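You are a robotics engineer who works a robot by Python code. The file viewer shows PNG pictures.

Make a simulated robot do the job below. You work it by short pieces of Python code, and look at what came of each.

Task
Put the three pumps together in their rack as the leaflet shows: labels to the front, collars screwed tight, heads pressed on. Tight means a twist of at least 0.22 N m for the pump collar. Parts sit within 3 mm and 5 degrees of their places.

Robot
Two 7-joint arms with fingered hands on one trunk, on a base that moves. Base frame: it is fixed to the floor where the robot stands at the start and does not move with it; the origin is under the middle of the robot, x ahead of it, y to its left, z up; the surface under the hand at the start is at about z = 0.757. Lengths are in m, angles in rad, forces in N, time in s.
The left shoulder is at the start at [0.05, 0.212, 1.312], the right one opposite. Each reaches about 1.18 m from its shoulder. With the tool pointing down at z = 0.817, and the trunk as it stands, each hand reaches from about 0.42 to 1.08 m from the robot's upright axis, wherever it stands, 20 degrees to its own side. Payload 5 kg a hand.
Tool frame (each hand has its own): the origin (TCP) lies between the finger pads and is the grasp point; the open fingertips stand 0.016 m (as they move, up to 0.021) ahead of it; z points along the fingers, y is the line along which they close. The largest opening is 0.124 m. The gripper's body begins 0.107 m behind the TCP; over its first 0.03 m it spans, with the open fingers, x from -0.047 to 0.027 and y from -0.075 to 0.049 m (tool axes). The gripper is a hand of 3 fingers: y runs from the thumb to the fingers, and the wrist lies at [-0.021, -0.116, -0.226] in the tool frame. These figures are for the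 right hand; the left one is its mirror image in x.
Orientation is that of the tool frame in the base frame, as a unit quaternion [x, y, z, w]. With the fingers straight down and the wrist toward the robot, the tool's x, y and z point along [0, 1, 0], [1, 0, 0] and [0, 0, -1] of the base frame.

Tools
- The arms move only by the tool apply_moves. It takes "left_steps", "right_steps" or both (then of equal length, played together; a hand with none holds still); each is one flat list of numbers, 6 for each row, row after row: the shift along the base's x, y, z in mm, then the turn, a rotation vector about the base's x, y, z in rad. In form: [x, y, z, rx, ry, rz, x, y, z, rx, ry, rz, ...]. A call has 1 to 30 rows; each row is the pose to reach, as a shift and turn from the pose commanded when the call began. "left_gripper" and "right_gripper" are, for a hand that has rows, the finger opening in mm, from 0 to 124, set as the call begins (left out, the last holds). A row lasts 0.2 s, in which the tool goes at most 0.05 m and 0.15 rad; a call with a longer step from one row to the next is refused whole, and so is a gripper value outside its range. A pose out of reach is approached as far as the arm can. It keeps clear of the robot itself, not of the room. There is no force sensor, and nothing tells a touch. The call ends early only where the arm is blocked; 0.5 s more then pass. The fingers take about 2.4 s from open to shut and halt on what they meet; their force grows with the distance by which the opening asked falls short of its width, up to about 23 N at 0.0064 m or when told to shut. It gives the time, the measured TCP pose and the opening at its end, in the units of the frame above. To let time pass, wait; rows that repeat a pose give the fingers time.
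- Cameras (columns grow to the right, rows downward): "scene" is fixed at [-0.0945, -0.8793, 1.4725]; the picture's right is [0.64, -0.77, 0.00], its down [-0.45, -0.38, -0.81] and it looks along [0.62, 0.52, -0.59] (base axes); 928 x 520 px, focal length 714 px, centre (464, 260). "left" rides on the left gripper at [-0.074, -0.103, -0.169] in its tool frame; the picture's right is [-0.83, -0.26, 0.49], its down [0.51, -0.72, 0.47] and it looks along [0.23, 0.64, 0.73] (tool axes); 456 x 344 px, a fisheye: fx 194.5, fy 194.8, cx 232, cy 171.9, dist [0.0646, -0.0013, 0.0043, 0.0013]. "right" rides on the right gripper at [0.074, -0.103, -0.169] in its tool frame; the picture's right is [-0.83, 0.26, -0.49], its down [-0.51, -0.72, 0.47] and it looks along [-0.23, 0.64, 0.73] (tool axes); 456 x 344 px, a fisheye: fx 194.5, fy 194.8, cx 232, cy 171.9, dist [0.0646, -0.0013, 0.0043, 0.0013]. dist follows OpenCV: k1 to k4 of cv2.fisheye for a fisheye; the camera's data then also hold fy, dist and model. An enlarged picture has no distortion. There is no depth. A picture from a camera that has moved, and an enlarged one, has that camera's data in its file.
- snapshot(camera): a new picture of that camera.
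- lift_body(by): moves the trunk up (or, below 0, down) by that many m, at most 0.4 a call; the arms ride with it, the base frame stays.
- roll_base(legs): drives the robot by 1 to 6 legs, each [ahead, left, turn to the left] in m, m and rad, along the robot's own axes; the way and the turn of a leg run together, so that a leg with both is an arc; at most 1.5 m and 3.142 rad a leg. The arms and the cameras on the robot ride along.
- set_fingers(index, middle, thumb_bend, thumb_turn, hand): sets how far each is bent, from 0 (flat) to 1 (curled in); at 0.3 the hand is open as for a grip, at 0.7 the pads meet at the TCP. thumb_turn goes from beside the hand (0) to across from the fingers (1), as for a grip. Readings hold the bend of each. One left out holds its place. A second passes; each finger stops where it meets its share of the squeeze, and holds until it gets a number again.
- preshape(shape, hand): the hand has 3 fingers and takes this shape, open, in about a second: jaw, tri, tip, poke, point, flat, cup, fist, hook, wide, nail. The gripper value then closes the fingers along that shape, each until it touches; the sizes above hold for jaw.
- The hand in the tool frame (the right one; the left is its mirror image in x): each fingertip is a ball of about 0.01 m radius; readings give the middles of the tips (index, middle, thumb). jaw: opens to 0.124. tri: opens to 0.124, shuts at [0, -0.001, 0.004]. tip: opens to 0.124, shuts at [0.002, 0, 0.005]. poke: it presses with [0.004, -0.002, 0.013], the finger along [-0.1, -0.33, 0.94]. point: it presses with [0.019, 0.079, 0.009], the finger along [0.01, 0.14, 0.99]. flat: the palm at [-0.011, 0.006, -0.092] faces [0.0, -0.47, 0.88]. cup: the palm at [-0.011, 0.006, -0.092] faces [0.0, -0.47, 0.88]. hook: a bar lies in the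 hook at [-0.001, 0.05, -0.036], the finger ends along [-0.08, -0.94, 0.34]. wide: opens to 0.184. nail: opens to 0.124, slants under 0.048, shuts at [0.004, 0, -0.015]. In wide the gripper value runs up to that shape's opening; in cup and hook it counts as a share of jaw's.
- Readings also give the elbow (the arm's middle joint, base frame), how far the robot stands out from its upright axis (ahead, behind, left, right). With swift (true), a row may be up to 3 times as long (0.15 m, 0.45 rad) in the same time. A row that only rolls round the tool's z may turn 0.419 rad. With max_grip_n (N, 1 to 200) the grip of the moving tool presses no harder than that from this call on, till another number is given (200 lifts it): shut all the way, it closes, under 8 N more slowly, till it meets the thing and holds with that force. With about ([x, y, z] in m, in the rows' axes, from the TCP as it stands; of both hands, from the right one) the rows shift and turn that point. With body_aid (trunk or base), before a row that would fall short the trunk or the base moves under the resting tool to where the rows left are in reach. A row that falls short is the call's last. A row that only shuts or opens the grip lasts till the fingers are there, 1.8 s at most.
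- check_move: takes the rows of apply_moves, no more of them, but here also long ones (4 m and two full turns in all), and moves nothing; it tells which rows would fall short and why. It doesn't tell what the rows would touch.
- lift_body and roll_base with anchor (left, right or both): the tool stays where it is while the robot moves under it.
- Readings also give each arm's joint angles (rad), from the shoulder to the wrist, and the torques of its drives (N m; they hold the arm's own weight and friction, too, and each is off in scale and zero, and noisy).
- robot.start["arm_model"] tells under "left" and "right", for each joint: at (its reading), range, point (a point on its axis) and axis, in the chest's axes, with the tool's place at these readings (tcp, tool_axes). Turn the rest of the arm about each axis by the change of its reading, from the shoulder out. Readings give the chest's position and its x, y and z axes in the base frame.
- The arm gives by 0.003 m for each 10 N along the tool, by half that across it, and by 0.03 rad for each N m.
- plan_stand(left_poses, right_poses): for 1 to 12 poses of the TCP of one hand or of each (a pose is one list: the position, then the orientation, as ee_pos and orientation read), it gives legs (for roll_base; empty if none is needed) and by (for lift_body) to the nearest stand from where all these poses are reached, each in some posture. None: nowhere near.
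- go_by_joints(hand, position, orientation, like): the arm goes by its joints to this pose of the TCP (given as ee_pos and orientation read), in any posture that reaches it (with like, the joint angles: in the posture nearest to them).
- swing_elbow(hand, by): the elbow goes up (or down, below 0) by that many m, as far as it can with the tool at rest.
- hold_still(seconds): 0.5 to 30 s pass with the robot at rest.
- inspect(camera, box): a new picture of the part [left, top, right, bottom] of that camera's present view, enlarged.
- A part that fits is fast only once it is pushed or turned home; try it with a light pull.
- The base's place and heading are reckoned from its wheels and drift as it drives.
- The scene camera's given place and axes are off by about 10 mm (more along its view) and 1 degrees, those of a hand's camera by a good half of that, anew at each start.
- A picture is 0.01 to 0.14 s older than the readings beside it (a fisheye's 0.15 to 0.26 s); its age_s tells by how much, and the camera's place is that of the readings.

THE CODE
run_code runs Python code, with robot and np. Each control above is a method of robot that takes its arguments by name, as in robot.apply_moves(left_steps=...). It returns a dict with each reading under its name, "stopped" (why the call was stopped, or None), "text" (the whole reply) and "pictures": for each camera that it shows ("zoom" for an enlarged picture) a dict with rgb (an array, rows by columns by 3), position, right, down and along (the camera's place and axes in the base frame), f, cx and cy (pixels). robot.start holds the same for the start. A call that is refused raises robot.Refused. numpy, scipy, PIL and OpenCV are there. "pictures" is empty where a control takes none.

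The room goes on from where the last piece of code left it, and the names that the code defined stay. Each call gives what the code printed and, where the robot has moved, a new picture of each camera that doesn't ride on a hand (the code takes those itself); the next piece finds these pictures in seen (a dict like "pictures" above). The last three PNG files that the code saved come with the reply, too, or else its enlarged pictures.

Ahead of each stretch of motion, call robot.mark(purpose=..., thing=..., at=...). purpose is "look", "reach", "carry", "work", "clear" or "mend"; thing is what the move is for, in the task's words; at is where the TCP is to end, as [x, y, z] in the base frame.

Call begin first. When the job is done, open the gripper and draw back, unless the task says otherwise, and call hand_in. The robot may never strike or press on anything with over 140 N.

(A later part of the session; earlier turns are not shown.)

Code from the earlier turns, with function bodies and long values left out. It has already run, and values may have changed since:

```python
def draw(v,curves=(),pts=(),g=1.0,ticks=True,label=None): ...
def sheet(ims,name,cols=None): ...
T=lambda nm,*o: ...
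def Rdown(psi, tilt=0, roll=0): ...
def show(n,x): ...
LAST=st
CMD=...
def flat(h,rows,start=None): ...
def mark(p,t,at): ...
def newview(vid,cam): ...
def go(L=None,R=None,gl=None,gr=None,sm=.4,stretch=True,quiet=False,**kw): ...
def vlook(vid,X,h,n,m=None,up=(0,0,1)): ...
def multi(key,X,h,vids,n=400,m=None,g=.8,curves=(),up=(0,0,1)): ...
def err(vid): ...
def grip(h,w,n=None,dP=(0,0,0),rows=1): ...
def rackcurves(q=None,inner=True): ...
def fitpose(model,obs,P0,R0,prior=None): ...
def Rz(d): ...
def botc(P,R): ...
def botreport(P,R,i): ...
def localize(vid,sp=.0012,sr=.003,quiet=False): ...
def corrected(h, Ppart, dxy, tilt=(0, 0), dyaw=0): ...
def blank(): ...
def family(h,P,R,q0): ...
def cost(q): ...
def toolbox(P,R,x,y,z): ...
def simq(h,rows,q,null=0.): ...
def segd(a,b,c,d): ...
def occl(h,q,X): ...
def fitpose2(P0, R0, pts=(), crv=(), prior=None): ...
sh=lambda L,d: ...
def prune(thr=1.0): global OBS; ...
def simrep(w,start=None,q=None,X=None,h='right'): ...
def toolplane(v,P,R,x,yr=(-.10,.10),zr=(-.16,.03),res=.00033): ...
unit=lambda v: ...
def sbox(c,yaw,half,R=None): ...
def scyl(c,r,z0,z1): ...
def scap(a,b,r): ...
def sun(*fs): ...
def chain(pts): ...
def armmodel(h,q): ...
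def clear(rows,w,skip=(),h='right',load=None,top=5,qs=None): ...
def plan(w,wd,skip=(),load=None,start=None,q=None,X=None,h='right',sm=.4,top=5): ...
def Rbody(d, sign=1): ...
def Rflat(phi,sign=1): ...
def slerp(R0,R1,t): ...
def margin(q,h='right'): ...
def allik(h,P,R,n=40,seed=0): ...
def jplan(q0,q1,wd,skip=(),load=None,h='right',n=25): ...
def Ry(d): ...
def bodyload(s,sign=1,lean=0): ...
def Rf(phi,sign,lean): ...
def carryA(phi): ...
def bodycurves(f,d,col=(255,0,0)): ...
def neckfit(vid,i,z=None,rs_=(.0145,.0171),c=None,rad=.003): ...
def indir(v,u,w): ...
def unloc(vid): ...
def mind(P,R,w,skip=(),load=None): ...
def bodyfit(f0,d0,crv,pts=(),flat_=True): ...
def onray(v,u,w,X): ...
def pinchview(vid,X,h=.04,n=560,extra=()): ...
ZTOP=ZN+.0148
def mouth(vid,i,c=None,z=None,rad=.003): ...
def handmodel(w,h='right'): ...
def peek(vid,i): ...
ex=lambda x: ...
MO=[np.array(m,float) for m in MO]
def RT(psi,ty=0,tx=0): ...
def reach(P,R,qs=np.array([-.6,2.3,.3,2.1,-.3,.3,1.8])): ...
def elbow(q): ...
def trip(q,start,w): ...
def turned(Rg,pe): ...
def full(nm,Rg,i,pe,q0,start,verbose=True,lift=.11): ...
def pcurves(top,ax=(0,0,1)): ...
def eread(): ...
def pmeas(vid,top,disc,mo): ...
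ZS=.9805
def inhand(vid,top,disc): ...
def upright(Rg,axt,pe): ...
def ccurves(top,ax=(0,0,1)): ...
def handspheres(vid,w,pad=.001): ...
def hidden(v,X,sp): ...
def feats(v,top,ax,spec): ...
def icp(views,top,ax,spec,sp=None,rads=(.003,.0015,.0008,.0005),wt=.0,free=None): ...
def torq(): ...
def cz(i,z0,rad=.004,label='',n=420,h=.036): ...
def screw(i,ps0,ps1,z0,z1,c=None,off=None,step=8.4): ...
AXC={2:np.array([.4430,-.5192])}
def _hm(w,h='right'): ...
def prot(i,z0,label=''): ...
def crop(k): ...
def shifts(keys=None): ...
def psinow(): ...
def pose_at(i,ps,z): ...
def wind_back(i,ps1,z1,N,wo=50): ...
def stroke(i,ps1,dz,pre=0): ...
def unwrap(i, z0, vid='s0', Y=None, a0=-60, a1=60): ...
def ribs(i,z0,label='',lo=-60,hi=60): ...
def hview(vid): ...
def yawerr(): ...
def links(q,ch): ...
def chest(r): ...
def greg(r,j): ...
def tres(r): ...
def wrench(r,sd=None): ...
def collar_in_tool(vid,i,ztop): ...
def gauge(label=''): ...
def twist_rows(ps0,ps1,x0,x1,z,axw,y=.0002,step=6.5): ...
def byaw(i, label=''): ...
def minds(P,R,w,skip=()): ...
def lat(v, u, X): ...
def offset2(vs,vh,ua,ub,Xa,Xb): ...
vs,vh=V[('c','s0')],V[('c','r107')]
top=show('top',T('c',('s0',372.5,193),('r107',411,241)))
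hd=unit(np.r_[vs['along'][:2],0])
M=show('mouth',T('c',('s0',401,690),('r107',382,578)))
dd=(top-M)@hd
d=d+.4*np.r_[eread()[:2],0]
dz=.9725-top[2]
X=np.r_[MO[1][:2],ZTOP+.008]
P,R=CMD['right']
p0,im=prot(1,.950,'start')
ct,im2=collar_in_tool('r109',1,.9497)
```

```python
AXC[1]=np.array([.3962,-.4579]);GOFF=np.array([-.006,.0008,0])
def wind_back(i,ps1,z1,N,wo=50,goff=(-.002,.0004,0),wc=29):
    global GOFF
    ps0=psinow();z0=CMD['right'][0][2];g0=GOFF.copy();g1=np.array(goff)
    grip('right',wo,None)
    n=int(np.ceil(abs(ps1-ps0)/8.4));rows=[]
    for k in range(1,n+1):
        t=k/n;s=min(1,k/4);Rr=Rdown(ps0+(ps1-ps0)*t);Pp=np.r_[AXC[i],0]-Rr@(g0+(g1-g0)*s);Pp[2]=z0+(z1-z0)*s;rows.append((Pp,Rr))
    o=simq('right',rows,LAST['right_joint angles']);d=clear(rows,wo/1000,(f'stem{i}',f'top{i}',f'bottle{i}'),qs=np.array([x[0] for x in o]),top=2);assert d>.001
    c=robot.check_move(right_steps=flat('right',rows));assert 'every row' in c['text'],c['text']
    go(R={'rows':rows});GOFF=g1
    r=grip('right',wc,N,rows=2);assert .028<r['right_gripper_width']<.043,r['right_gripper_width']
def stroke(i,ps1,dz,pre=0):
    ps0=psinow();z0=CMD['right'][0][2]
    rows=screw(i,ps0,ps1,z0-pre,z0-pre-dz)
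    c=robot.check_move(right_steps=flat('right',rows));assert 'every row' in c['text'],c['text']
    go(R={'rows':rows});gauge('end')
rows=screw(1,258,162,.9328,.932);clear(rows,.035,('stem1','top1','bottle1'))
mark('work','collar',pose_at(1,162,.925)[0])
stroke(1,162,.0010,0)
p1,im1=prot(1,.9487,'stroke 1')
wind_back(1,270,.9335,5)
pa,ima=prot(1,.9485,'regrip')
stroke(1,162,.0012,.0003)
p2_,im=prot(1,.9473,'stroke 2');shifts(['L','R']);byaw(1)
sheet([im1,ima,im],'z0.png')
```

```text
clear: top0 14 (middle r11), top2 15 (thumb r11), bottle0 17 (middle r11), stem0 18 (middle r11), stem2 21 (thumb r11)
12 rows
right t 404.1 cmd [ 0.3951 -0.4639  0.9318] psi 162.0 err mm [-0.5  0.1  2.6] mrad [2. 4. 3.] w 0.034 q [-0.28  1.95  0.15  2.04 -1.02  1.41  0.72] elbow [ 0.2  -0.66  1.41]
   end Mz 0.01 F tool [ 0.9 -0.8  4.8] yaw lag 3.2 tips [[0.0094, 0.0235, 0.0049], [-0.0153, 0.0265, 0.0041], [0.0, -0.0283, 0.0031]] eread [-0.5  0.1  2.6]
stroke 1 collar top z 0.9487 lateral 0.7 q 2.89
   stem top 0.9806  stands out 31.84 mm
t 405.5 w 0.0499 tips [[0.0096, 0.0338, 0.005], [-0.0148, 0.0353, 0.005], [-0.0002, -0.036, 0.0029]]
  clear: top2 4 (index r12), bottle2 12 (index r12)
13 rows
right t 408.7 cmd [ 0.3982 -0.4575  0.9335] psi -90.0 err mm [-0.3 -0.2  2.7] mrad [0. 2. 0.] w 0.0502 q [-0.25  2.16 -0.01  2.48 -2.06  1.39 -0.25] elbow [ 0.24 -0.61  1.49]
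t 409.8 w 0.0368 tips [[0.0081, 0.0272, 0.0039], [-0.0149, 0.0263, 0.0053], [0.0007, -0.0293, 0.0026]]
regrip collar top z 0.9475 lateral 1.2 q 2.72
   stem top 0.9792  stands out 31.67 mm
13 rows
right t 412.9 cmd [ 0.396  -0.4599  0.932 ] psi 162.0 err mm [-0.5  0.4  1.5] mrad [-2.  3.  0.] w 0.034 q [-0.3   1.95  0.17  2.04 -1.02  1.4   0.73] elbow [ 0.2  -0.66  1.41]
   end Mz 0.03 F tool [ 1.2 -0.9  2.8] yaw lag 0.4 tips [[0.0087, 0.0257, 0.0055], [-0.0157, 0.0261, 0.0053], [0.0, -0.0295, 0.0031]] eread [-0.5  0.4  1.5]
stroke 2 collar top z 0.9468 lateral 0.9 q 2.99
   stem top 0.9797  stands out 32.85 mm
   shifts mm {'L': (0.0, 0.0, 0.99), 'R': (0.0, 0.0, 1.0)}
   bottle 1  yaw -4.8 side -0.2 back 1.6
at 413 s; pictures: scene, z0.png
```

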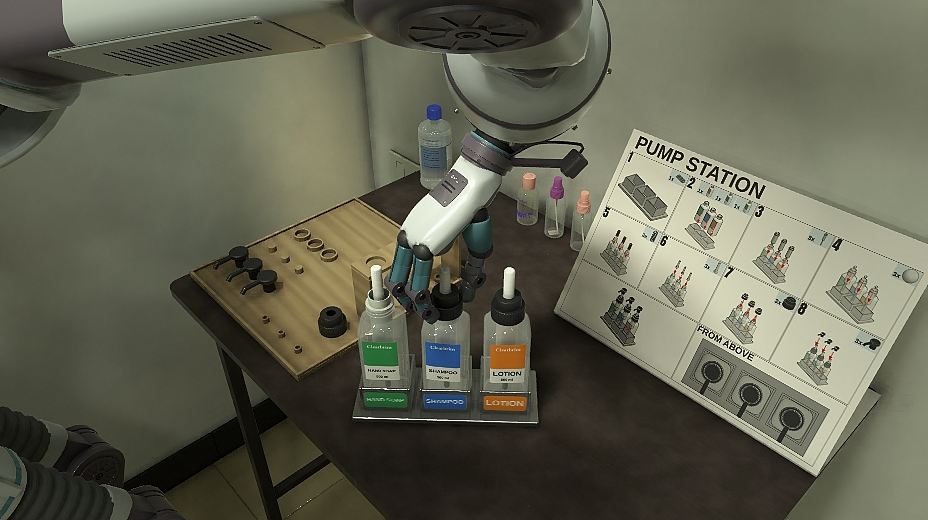

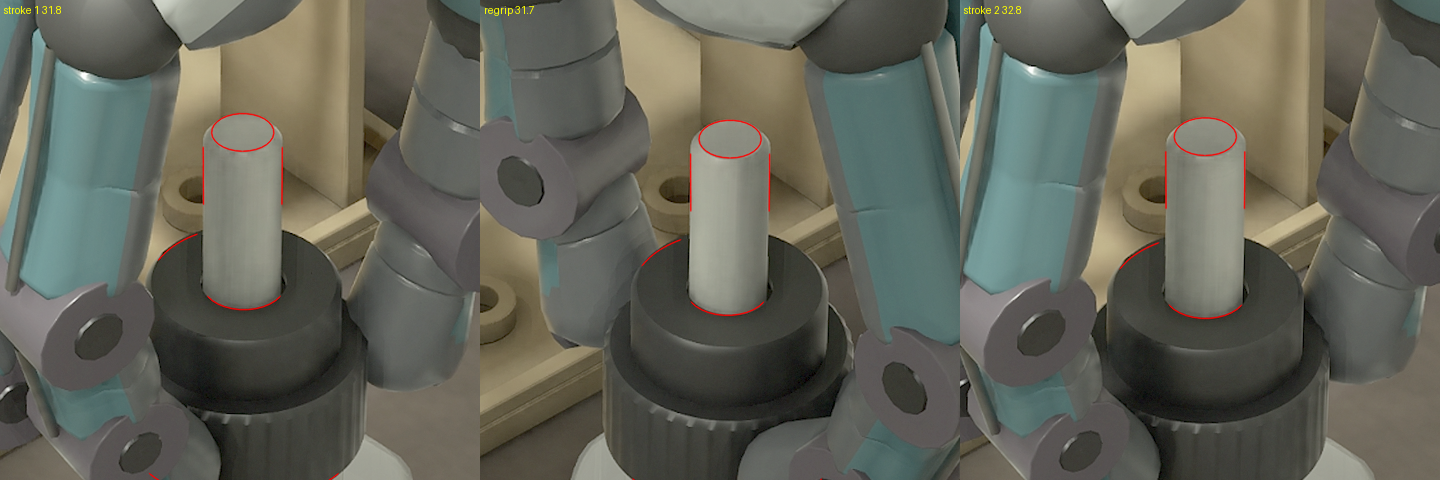

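```python
AXC[1]=AXC[1]+[-.0005,.0006]
def runs(i,hi,lo,n,p,z,N=5,stop=37.9):
    ims=[];dz=3.85e-3*(hi-lo)/360
    for k in range(n):
        wind_back(i,hi,z,N)
        stroke(i,lo,dz,.0002)
        pn,im=prot(i,ZS-p-dz,'stroke');ims.append(im);s=shifts(['L','R'])
        assert all(abs(x[0])<.8 and abs(x[1])<.8 for x in s.values())
        ok=pn-p>.45*dz;p=pn;z-=dz
        if not ok or p*1000>stop: break
    sheet(ims,'z0.png');return p,z
p,z=runs(1,270,156,4,.03285,.9323)
print(p,z)
```

```text
t 414.2 w 0.0471 tips [[0.0086, 0.035, 0.0052], [-0.0155, 0.0342, 0.0047], [0.0004, -0.0361, 0.0039]]
  clear: top2 5 (index r12), bottle2 12 (index r12)
13 rows
right t 417.3 cmd [ 0.3977 -0.4569  0.9323] psi -90.0 err mm [1.6 0.9 1.4] mrad [6. 4. 2.] w 0.0472 q [-0.23  2.16 -0.01  2.48 -2.06  1.39 -0.25] elbow [ 0.24 -0.61  1.49]
t 418.6 w 0.0353 tips [[0.0087, 0.0269, 0.0053], [-0.0163, 0.027, 0.0043], [0.0001, -0.0275, 0.0036]]
14 rows
right t 421.9 cmd [ 0.3953 -0.4593  0.9309] psi 156.0 err mm [-0.7  0.8  1.5] mrad [0. 0. 1.] w 0.0338 q [-0.3   1.91  0.18  2.03 -1.01  1.4   0.8 ] elbow [ 0.19 -0.66  1.4 ]
   end Mz 0.07 F tool [-0.  -0.4 -1. ] yaw lag 1.3 tips [[0.009, 0.0257, 0.0055], [-0.016, 0.0267, 0.0049], [0.0002, -0.0298, 0.004]] eread [-0.7  0.8  1.5]
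stroke collar top z 0.9457 lateral -0.4 q 2.93
   stem top 0.9798  stands out 34.14 mm
   shifts mm {'L': (0.0, -0.1, 0.98), 'R': (0.0, 0.0, 1.0)}
t 423.3 w 0.0473 tips [[0.0084, 0.0347, 0.0051], [-0.0153, 0.0346, 0.0051], [-0.0003, -0.036, 0.0038]]
  clear: top2 5 (index r13), top0 8 (middle r0)
14 rows
right t 426.6 cmd [ 0.3977 -0.4569  0.9311] psi -90.0 err mm [ 0.6 -1.   2.3] mrad [ 4. -0.  2.] w 0.0474 q [-0.22  2.15 -0.01  2.48 -2.06  1.4  -0.26] elbow [ 0.24 -0.61  1.48]
t 427.7 w 0.0353 tips [[0.0088, 0.0278, 0.0051], [-0.0162, 0.0276, 0.0052], [0.0003, -0.0279, 0.0042]]
14 rows
right t 431.0 cmd [ 0.3953 -0.4593  0.9297] psi 156.0 err mm [1.5 0.3 1.7] mrad [ 4.  1. -1.] w 0.0349 q [-0.28  1.9   0.18  2.03 -1.01  1.41  0.8 ] elbow [ 0.18 -0.66  1.39]
   end Mz 0.09 F tool [0.7 0.9 1.9] yaw lag -1.4 tips [[0.0095, 0.0268, 0.0051], [-0.0162, 0.0265, 0.0044], [0.001, -0.0281, 0.0043]] eread [1.5 0.3 1.7]
stroke collar top z 0.9443 lateral -0.0 q 2.98
   stem top 0.9795  stands out 35.23 mm
   shifts mm {'L': (0.0, -0.1, 0.98), 'R': (0.0, 0.0, 1.0)}
t 432.3 w 0.0476 tips [[0.0101, 0.035, 0.0043], [-0.0164, 0.0343, 0.0052], [-0.0004, -0.035, 0.0045]]
  clear: top2 4 (index r13), top0 7 (middle r0)
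14 rows
right t 435.6 cmd [ 0.3977 -0.4569  0.9299] psi -90.0 err mm [-1.1 -0.6  1.7] mrad [-2.  2.  4.] w 0.0476 q [-0.26  2.13  0.    2.48 -2.08  1.4  -0.26] elbow [ 0.24 -0.61  1.47]
t 436.9 w 0.0364 tips [[0.0089, 0.0273, 0.0056], [-0.0149, 0.0263, 0.004], [-0.0004, -0.0286, 0.0032]]
14 rows
right t 440.1 cmd [ 0.3953 -0.4593  0.9284] psi 156.0 err mm [-0.3  0.2  1.7] mrad [-2.  3.  1.] w 0.0352 q [-0.28  1.9   0.18  2.03 -1.02  1.41  0.81] elbow [ 0.18 -0.66  1.4 ]
   end Mz 0.05 F tool [1.  0.2 1.7] yaw lag 1.3 tips [[0.0078, 0.0264, 0.0046], [-0.0159, 0.026, 0.005], [-0.0004, -0.0286, 0.0032]] eread [-0.3  0.2  1.7]
stroke collar top z 0.9428 lateral -0.4 q 2.99
   stem top 0.9793  stands out 36.55 mm
   shifts mm {'L': (0.0, -0.1, 0.98), 'R': (0.0, 0.0, 1.0)}
t 441.5 w 0.048 tips [[0.0079, 0.0342, 0.0055], [-0.0167, 0.0341, 0.0056], [-0.0001, -0.0359, 0.0039]]
  clear: top2 4 (index r13), top0 7 (middle r0)
14 rows
right t 444.8 cmd [ 0.3977 -0.4569  0.9286] psi -90.0 err mm [0.9 0.1 2.4] mrad [ 6. -0.  0.] w 0.0481 q [-0.28  2.13  0.02  2.47 -2.08  1.41 -0.25] elbow [ 0.24 -0.62  1.48]
t 445.9 w 0.037 tips [[0.008, 0.0274, 0.0046], [-0.0157, 0.0272, 0.0049], [-0.0004, -0.0278, 0.0035]]
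14 rows
right t 449.2 cmd [ 0.3953 -0.4593  0.9272] psi 156.0 err mm [-1.  -0.2  1.1] mrad [-2. -1. -1.] w 0.0366 q [-0.29  1.89  0.19  2.03 -1.02  1.41  0.82] elbow [ 0.18 -0.67  1.39]
   end Mz -0.02 F tool [0.3 0.3 0.2] yaw lag -1.4 tips [[0.009, 0.0266, 0.0041], [-0.0157, 0.0272, 0.0049], [0.001, -0.0291, 0.0032]] eread [-1.  -0.2  1.1]
stroke collar top z 0.9419 lateral -1.0 q 3.02
   stem top 0.9797  stands out 37.85 mm
   shifts mm {'L': (0.0, -0.1, 0.98), 'R': (0.0, 0.0, 1.0)}
0.037846359234173454 0.9274233333333334
at 449 s; pictures: scene, z0.png
```

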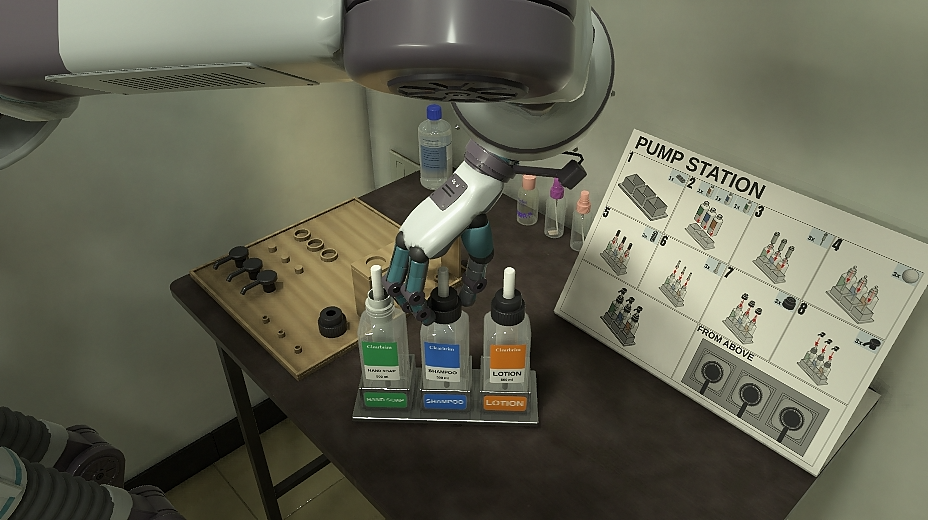

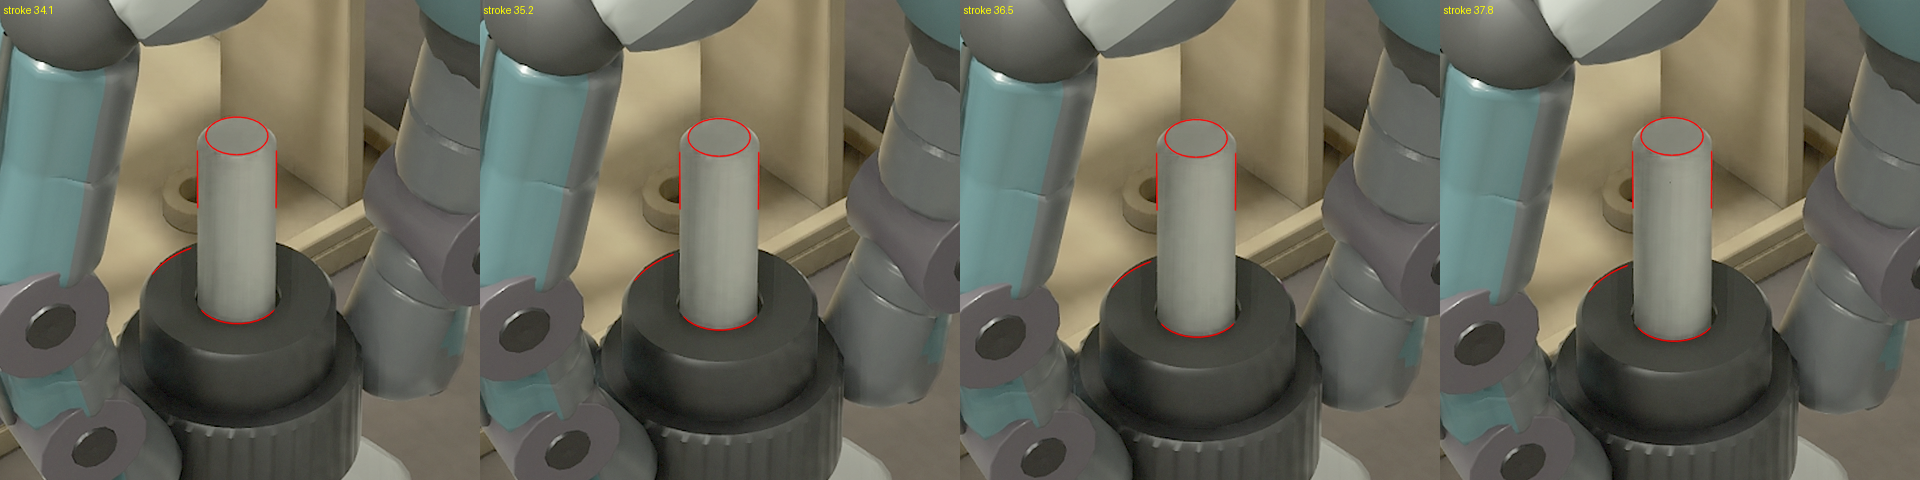

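```python
import inspect as _ins
mark('work','shampoo collar',pose_at(1,156,.926)[0])
p,z=runs(1,270,156,1,.03785,.9274)
print(p,z)
y,im=byaw(1)
Y=ZS-p
v=vlook('s0',np.r_[MO[1][:2],.93],.06,700)
sheet([draw(v,g=.6),im],'z1.png')
```

```text
t 450.6 w 0.0482 tips [[0.0091, 0.0345, 0.0046], [-0.0158, 0.0343, 0.0042], [0.0004, -0.035, 0.0039]]
  clear: top2 4 (index r13), top0 7 (middle r0)
14 rows
right t 453.9 cmd [ 0.3977 -0.4569  0.9274] psi -90.0 err mm [-1.7 -0.2  2.5] mrad [2. 2. 2.] w 0.0479 q [-0.29  2.12  0.03  2.47 -2.08  1.42 -0.26] elbow [ 0.24 -0.62  1.47]
t 455.0 w 0.0381 tips [[0.0092, 0.0272, 0.0049], [-0.016, 0.0265, 0.005], [0.0, -0.0287, 0.0034]]
14 rows
right t 458.2 cmd [ 0.3953 -0.4593  0.926 ] psi 156.0 err mm [-1.  -1.6  1.3] mrad [-2.  6. -1.] w 0.0348 q [-0.3   1.89  0.2   2.03 -1.02  1.42  0.82] elbow [ 0.18 -0.67  1.39]
   end Mz -0.07 F tool [-5.4 -0.3  0.8] yaw lag -1.4 tips [[0.0096, 0.0236, 0.0044], [-0.016, 0.0265, 0.005], [-0.0007, -0.0282, 0.0031]] eread [-1.  -1.6  1.3]
stroke collar top z 0.9434 lateral -1.8 q 3.14
   stem top 0.9822  stands out 38.81 mm
   shifts mm {'L': (0.0, -0.1, 0.98), 'R': (0.0, 0.0, 1.0)}
0.0388102535054482 0.9261808333333333
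   bottle 1  yaw -4.3 side -1.8 back 3.1
at 458 s; pictures: scene, z0.png, z1.png
```

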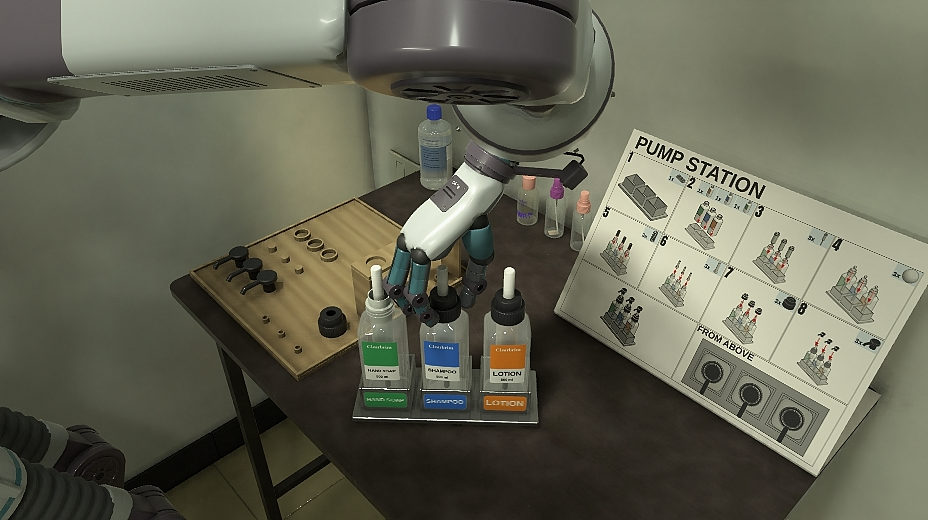

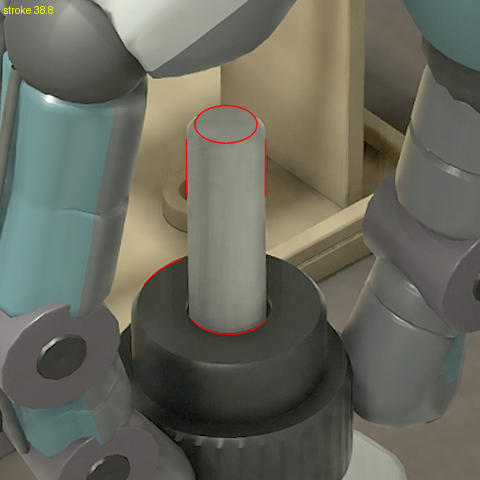

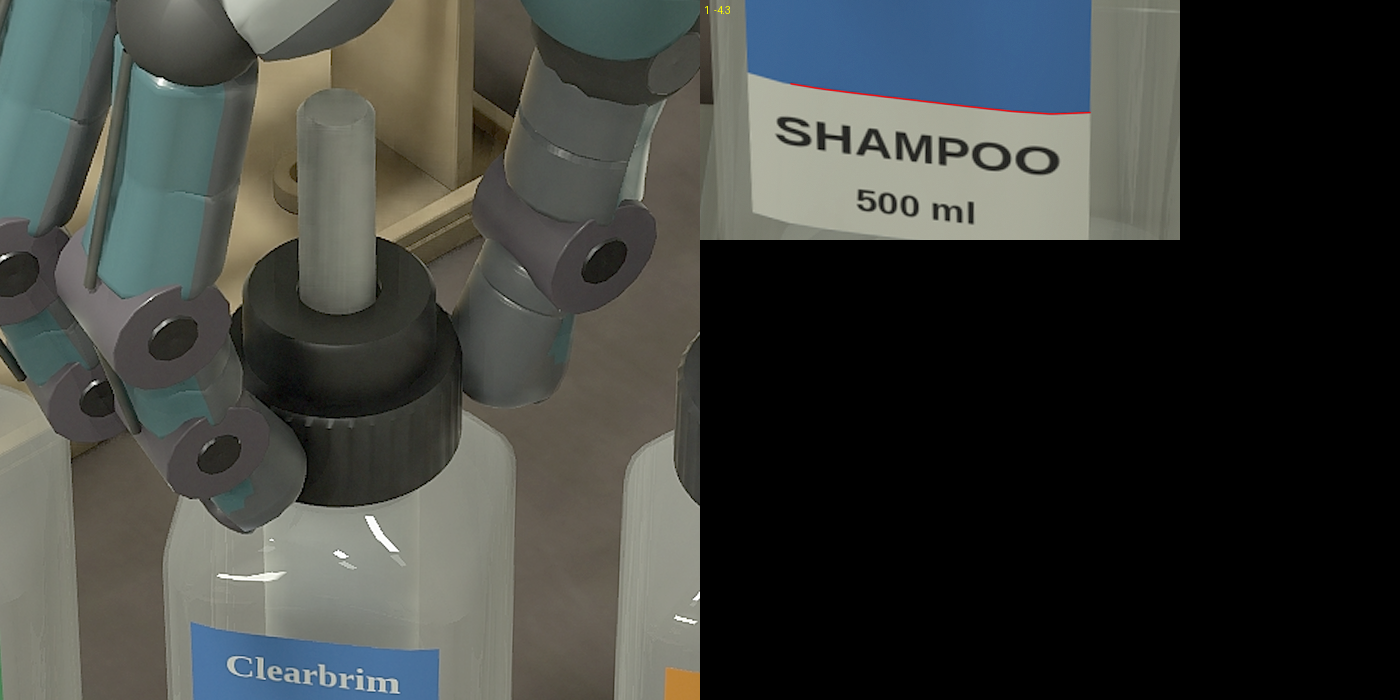

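```python
newview('r110','right');ct,im0=collar_in_tool('r110',1,.9425)
rows=twist_rows(156,205,-.002,.002,.925,AXC[1],.0002,8.2)
o=simq('right',rows,LAST['right_joint angles']);d=clear(rows,.05,('stem1','top1','bottle1'),qs=np.array([x[0] for x in o]),top=3)
d2=clear(twist_rows(205,180,.002,.001,.9234,AXC[1]),.036,('stem1','top1','bottle1'),top=3)
print([np.round(x[0],2) for x in o][-1])
sheet([im0],'z0.png')
```

```text
collar in tool [ -5.6   1.2 -15.3] world [ 0.3956 -0.4546  0.9425] q 3.21
  clear: top0 6 (middle r0), bottle0 8 (middle r0), stem0 14 (middle r0)
  clear: bottle0 18 (middle r3), top0 18 (middle r3), stem0 26 (middle r3)
[-0.41  2.07  0.25  2.19 -1.35  1.48  0.35]
at 458 s; pictures: z0.png
```

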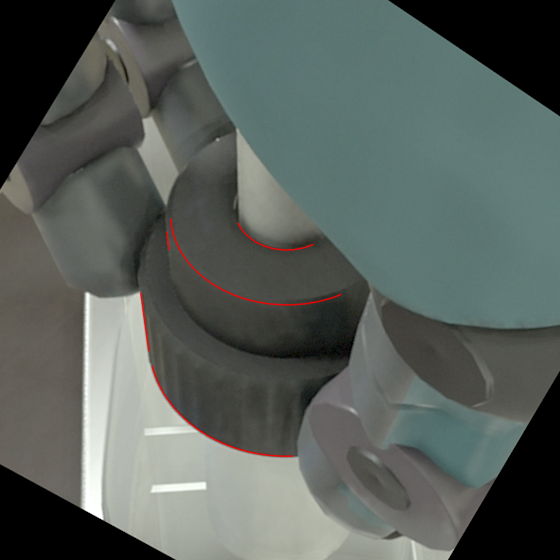

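```python
rows=twist_rows(156,208,-.002,.002,.925,AXC[1],.0002,8.2)
mark('reach','shampoo collar',rows[-1][0])
grip('right',50,None)
c=robot.check_move(right_steps=flat('right',rows));assert 'every row' in c['text'],c['text']
go(R={'rows':rows})
newview('r111','right');ct,im0=collar_in_tool('r111',1,.9415)
pn,im=prot(1,.9415,'free');y,im2=byaw(1);gauge('free')
sheet([im0,im,im2],'z0.png')
```

```text
t 459.5 w 0.0487 tips [[0.0099, 0.0345, 0.0048], [-0.0156, 0.0348, 0.0052], [-0.0005, -0.0362, 0.0044]]
7 rows
right t 461.3 cmd [ 0.3949 -0.4554  0.925 ] psi -152.0 err mm [-0.2 -0.5  1.7] mrad [ 1. -5. -0.] w 0.0488 q [-0.39  2.07  0.24  2.2  -1.38  1.48  0.32] elbow [ 0.25 -0.63  1.43]
collar in tool [  0.4   0.3 -13.6] world [ 0.3949 -0.4559  0.9415] q 2.83
free collar top z 0.9416 lateral -0.5 q 1.70
   stem top 0.9801  stands out 38.52 mm
   bottle 1  yaw -4.0 side -1.2 back 1.9
   free Mz -0.01 F tool [-0.3  0.5  1.5] yaw lag -0.1 tips [[0.0099, 0.0345, 0.0048], [-0.0156, 0.0348, 0.0052], [-0.0005, -0.0362, 0.0044]] eread [-0.2 -0.5  1.7]
at 461 s; pictures: scene, z0.png
```

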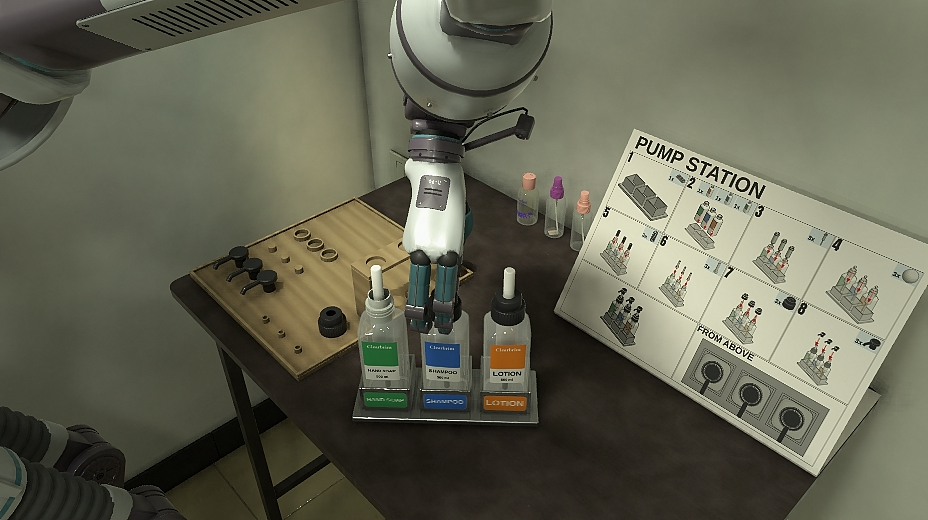

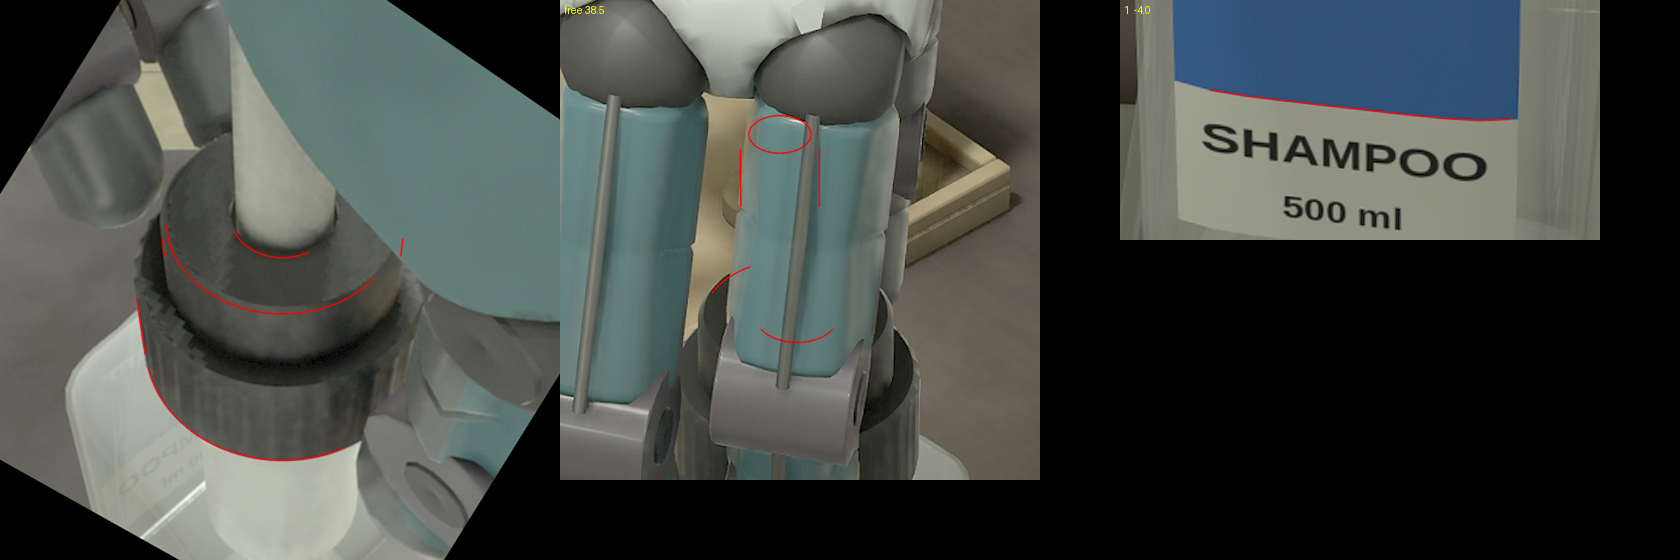

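```python
P,R=CMD['right'];P=P-R[:,0]*.0015
go(R={'rows':[(P,R)]},quiet=True)
AXW=(P+R@np.array([.002,.0002,0]))[:2];print(AXW)
r=grip('right',29,200,rows=2);gauge('gripped')
newview('r112','right');ct,im0=collar_in_tool('r112',1,.9415)
y,im2=byaw(1);shifts(['L','R'])
sheet([im0,im2],'z0.png')
```

```text
[ 0.395 -0.456]
t 463.5 w 0.0328 tips [[0.0093, 0.0277, 0.0052], [-0.0149, 0.0244, 0.0038], [0.0006, -0.0268, 0.0029]]
   gripped Mz -0.02 F tool [-0.5 -0.5 -0.9] yaw lag -4.6 tips [[0.0093, 0.0277, 0.0052], [-0.0149, 0.0244, 0.0038], [0.0006, -0.0268, 0.0029]] eread [ 0.8 -0.7  0.8]
collar in tool [  1.5   2.4 -14.7] world [ 0.3936 -0.4575  0.9415] q 2.69
   bottle 1  yaw -2.8 side -1.7 back 1.5
   shifts mm {'L': (0.0, 0.0, 0.99), 'R': (0.0, 0.0, 1.0)}
at 463 s; pictures: scene, z0.png
```

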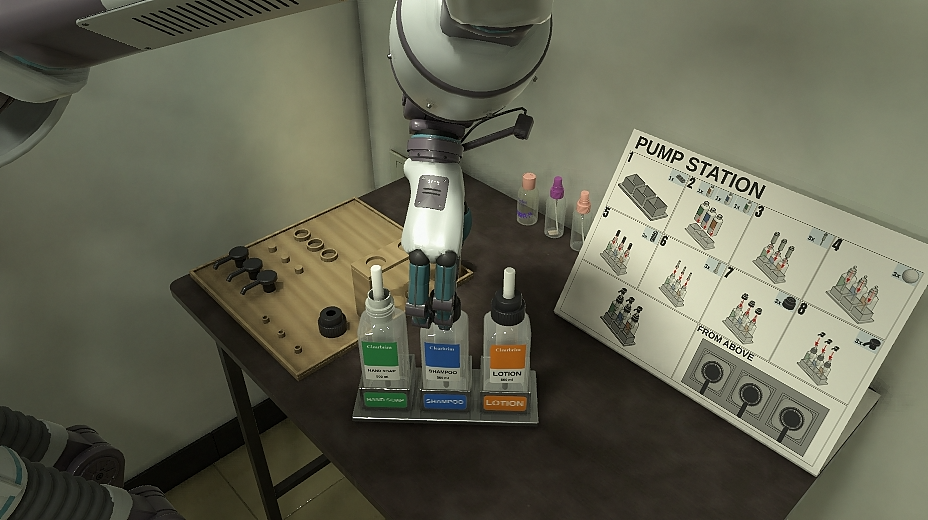

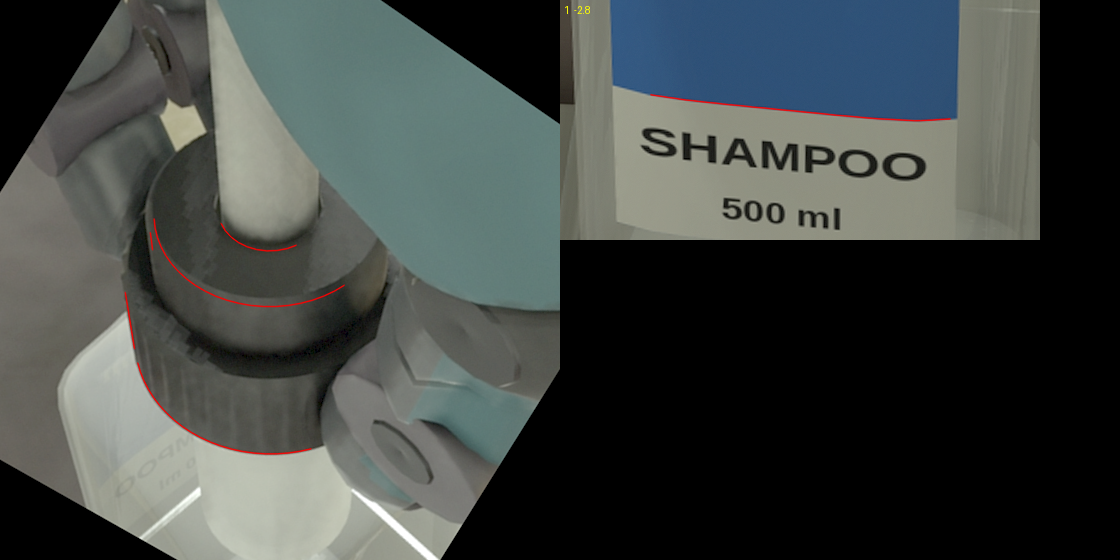

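```python
rows=twist_rows(208,195,.002,.001,.9236,AXW)
mark('work','shampoo collar',rows[-1][0])
go(R={'rows':rows});gauge('13deg')
newview('r113','right');ct,im0=collar_in_tool('r113',1,.9415)
y,im2=byaw(1);shifts(['L','R'])
sheet([im0,im2],'z0.png')
```

```text
2 rows
right t 464.3 cmd [ 0.3949 -0.455   0.9236] psi -165.0 err mm [ 1.1 -0.3  3. ] mrad [1. 2. 2.] w 0.0329 q [-0.42  2.04  0.26  2.14 -1.27  1.48  0.44] elbow [ 0.24 -0.64  1.43]
   13deg Mz -0.24 F tool [-1.3  1.5  3.3] yaw lag 2.0 tips [[0.0094, 0.0258, 0.005], [-0.0149, 0.0244, 0.0038], [-0.0036, -0.0278, 0.0026]] eread [ 1.1 -0.3  3. ]
collar in tool [  0.5   1.3 -15.3] world [ 0.3944 -0.4556  0.9415] q 2.71
   bottle 1  yaw -4.5 side -1.6 back 1.9
   shifts mm {'L': (0.0, 0.0, 1.0), 'R': (0.0, 0.0, 1.0)}
at 464 s; pictures: scene, z0.png
```

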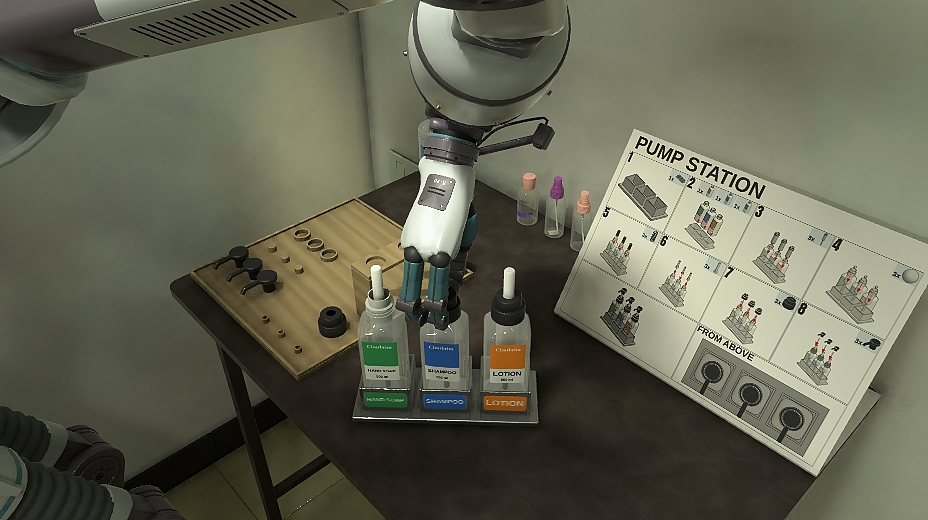

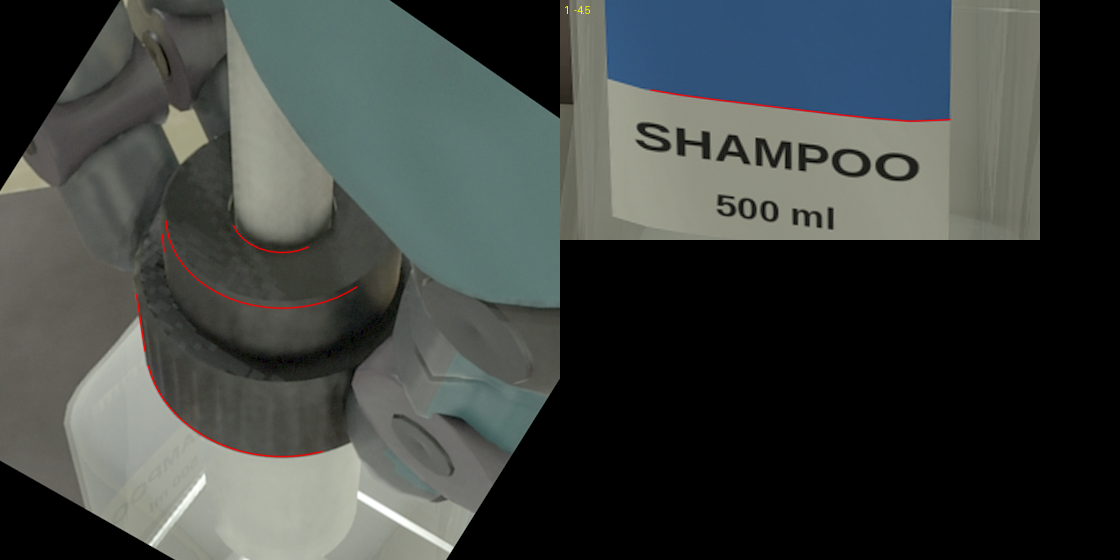

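```python
rows=twist_rows(195,189,.001,.001,.9236,AXW)
go(R={'rows':rows});gauge('19deg')
newview('r114','right');ct,im0=collar_in_tool('r114',1,.9415)
y,im2=byaw(1);shifts(['L','R'])
sheet([im0,im2],'z0.png')
```

```text
1 rows
right t 465.0 cmd [ 0.395  -0.455   0.9236] psi -171.0 err mm [1.  0.5 2.3] mrad [-1. -2.  9.] w 0.032 q [-0.42  2.02  0.26  2.12 -1.23  1.47  0.49] elbow [ 0.23 -0.64  1.42]
   19deg Mz -0.35 F tool [2.1 2.6 4.2] yaw lag 8.6 tips [[0.0091, 0.0258, 0.0049], [-0.0155, 0.0244, 0.004], [-0.003, -0.0275, 0.0026]] eread [1.  0.5 2.3]
collar in tool [  1.3   1.7 -13.9] world [ 0.3939 -0.456   0.9415] q 2.77
   bottle 1  yaw -5.0 side -1.1 back 1.8
   shifts mm {'L': (0.0, 0.0, 1.0), 'R': (0.0, 0.0, 1.0)}
at 465 s; pictures: scene, z0.png
```

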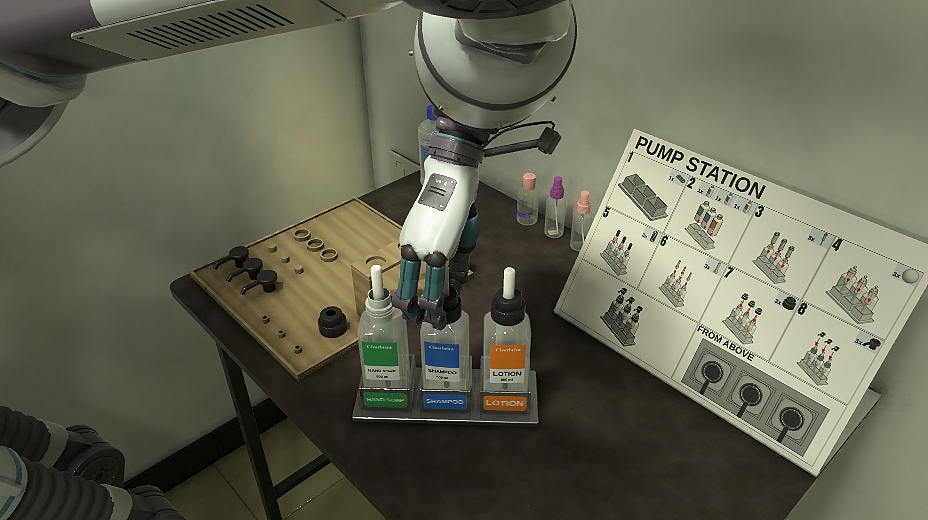

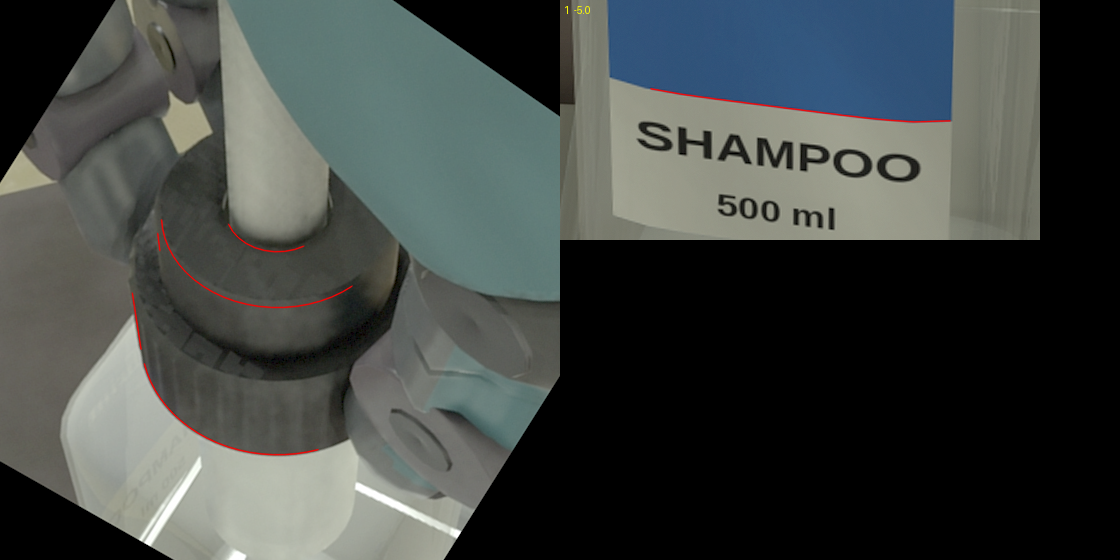

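```python
rows=twist_rows(189,185.5,.001,.001,.9236,AXW)
go(R={'rows':rows});gauge('22.5deg')
newview('r115','right');ct,im0=collar_in_tool('r115',1,.9415)
y,im2=byaw(1);shifts(['L','R'])
sheet([im0,im2],'z0.png')
```

```text
1 rows
right t 465.7 cmd [ 0.3951 -0.455   0.9236] psi -174.5 err mm [1.2 0.7 1.8] mrad [ 0. -3. 12.] w 0.034 q [-0.41  2.01  0.26  2.11 -1.2   1.46  0.52] elbow [ 0.23 -0.64  1.42]
   22.5deg Mz -0.43 F tool [4.7 1.7 2.3] yaw lag 11.6 tips [[0.0091, 0.0258, 0.0049], [-0.0166, 0.0228, 0.0047], [-0.003, -0.0275, 0.0026]] eread [1.2 0.7 1.8]
collar in tool [  2.9   0.1 -17.2] world [ 0.3961 -0.4577  0.9415] q 2.93
   bottle 1  yaw -5.1 side -0.9 back 1.8
   shifts mm {'L': (0.0, 0.0, 1.0), 'R': (0.0, 0.0, 1.0)}
at 466 s; pictures: scene, z0.png
```

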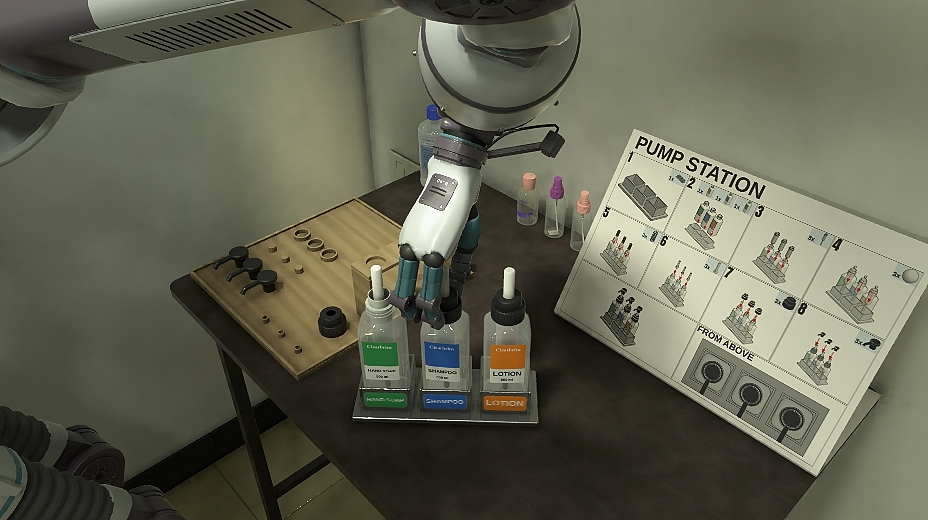

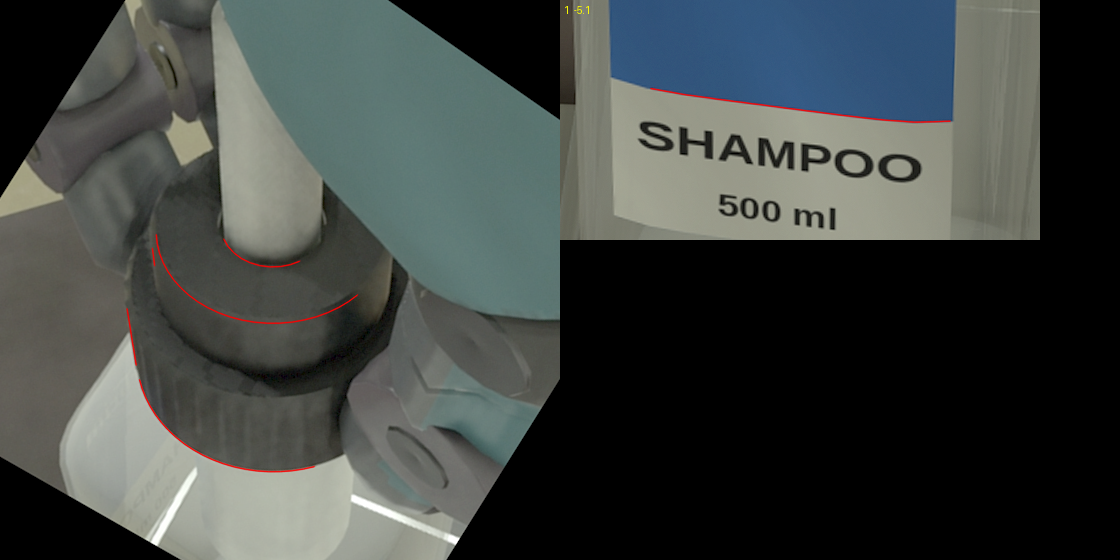

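```python
rows=twist_rows(185.5,202,.001,.002,.9245,AXW)
go(R={'rows':rows});gauge('back')
y,im2=byaw(1);shifts(['L','R'])
sheet([im2],'z0.png')
```

```text
3 rows
right t 466.8 cmd [ 0.3944 -0.454   0.9245] psi -158.0 err mm [-0.7  0.6  2.4] mrad [1. 2. 0.] w 0.033 q [-0.42  2.06  0.26  2.17 -1.32  1.49  0.38] elbow [ 0.25 -0.63  1.43]
   back Mz -0.05 F tool [0.5 1.4 1.2] yaw lag 0.3 tips [[0.0082, 0.0274, 0.0051], [-0.0157, 0.0211, 0.0023], [0.006, -0.0275, 0.0043]] eread [-0.7  0.6  2.4]
   bottle 1  yaw -4.7 side 0.2 back 1.3
   shifts mm {'L': (0.0, 0.0, 0.99), 'R': (0.0, 0.0, 1.0)}
at 467 s; pictures: scene, z0.png
```

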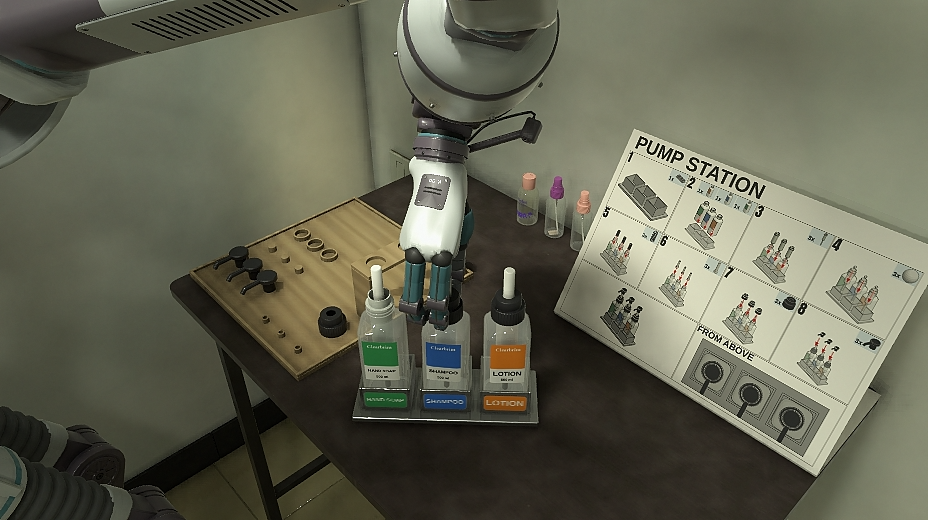

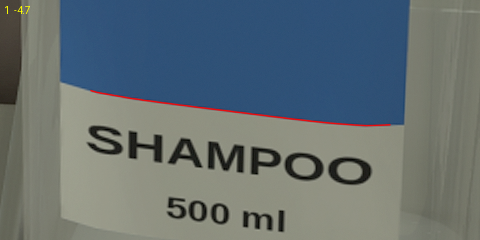

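```python
rows=twist_rows(202,205,.002,.002,.9245,AXW)
go(R={'rows':rows});gauge('back')
y,im2=byaw(1);shifts(['L','R'])
newview('r116','right');ct,im0=collar_in_tool('r116',1,.9415)
sheet([im0,im2],'z0.png')
```

```text
1 rows
right t 467.6 cmd [ 0.3943 -0.4541  0.9245] psi -155.0 err mm [1.4 0.5 2.6] mrad [-1.  3. -4.] w 0.0353 q [-0.42  2.06  0.26  2.18 -1.35  1.49  0.35] elbow [ 0.25 -0.63  1.43]
   back Mz -0.06 F tool [0.9 1.1 1.5] yaw lag -4.4 tips [[0.0082, 0.0274, 0.0051], [-0.0143, 0.0241, 0.0044], [0.0024, -0.0281, 0.0033]] eread [1.4 0.5 2.6]
   bottle 1  yaw 0.0 side 0.1 back 1.1
   shifts mm {'L': (0.0, 0.0, 0.99), 'R': (0.0, 0.0, 1.0)}
collar in tool [  4.2   1.4 -15.1] world [ 0.3957 -0.4573  0.9415] q 2.72
at 468 s; pictures: scene, z0.png
```

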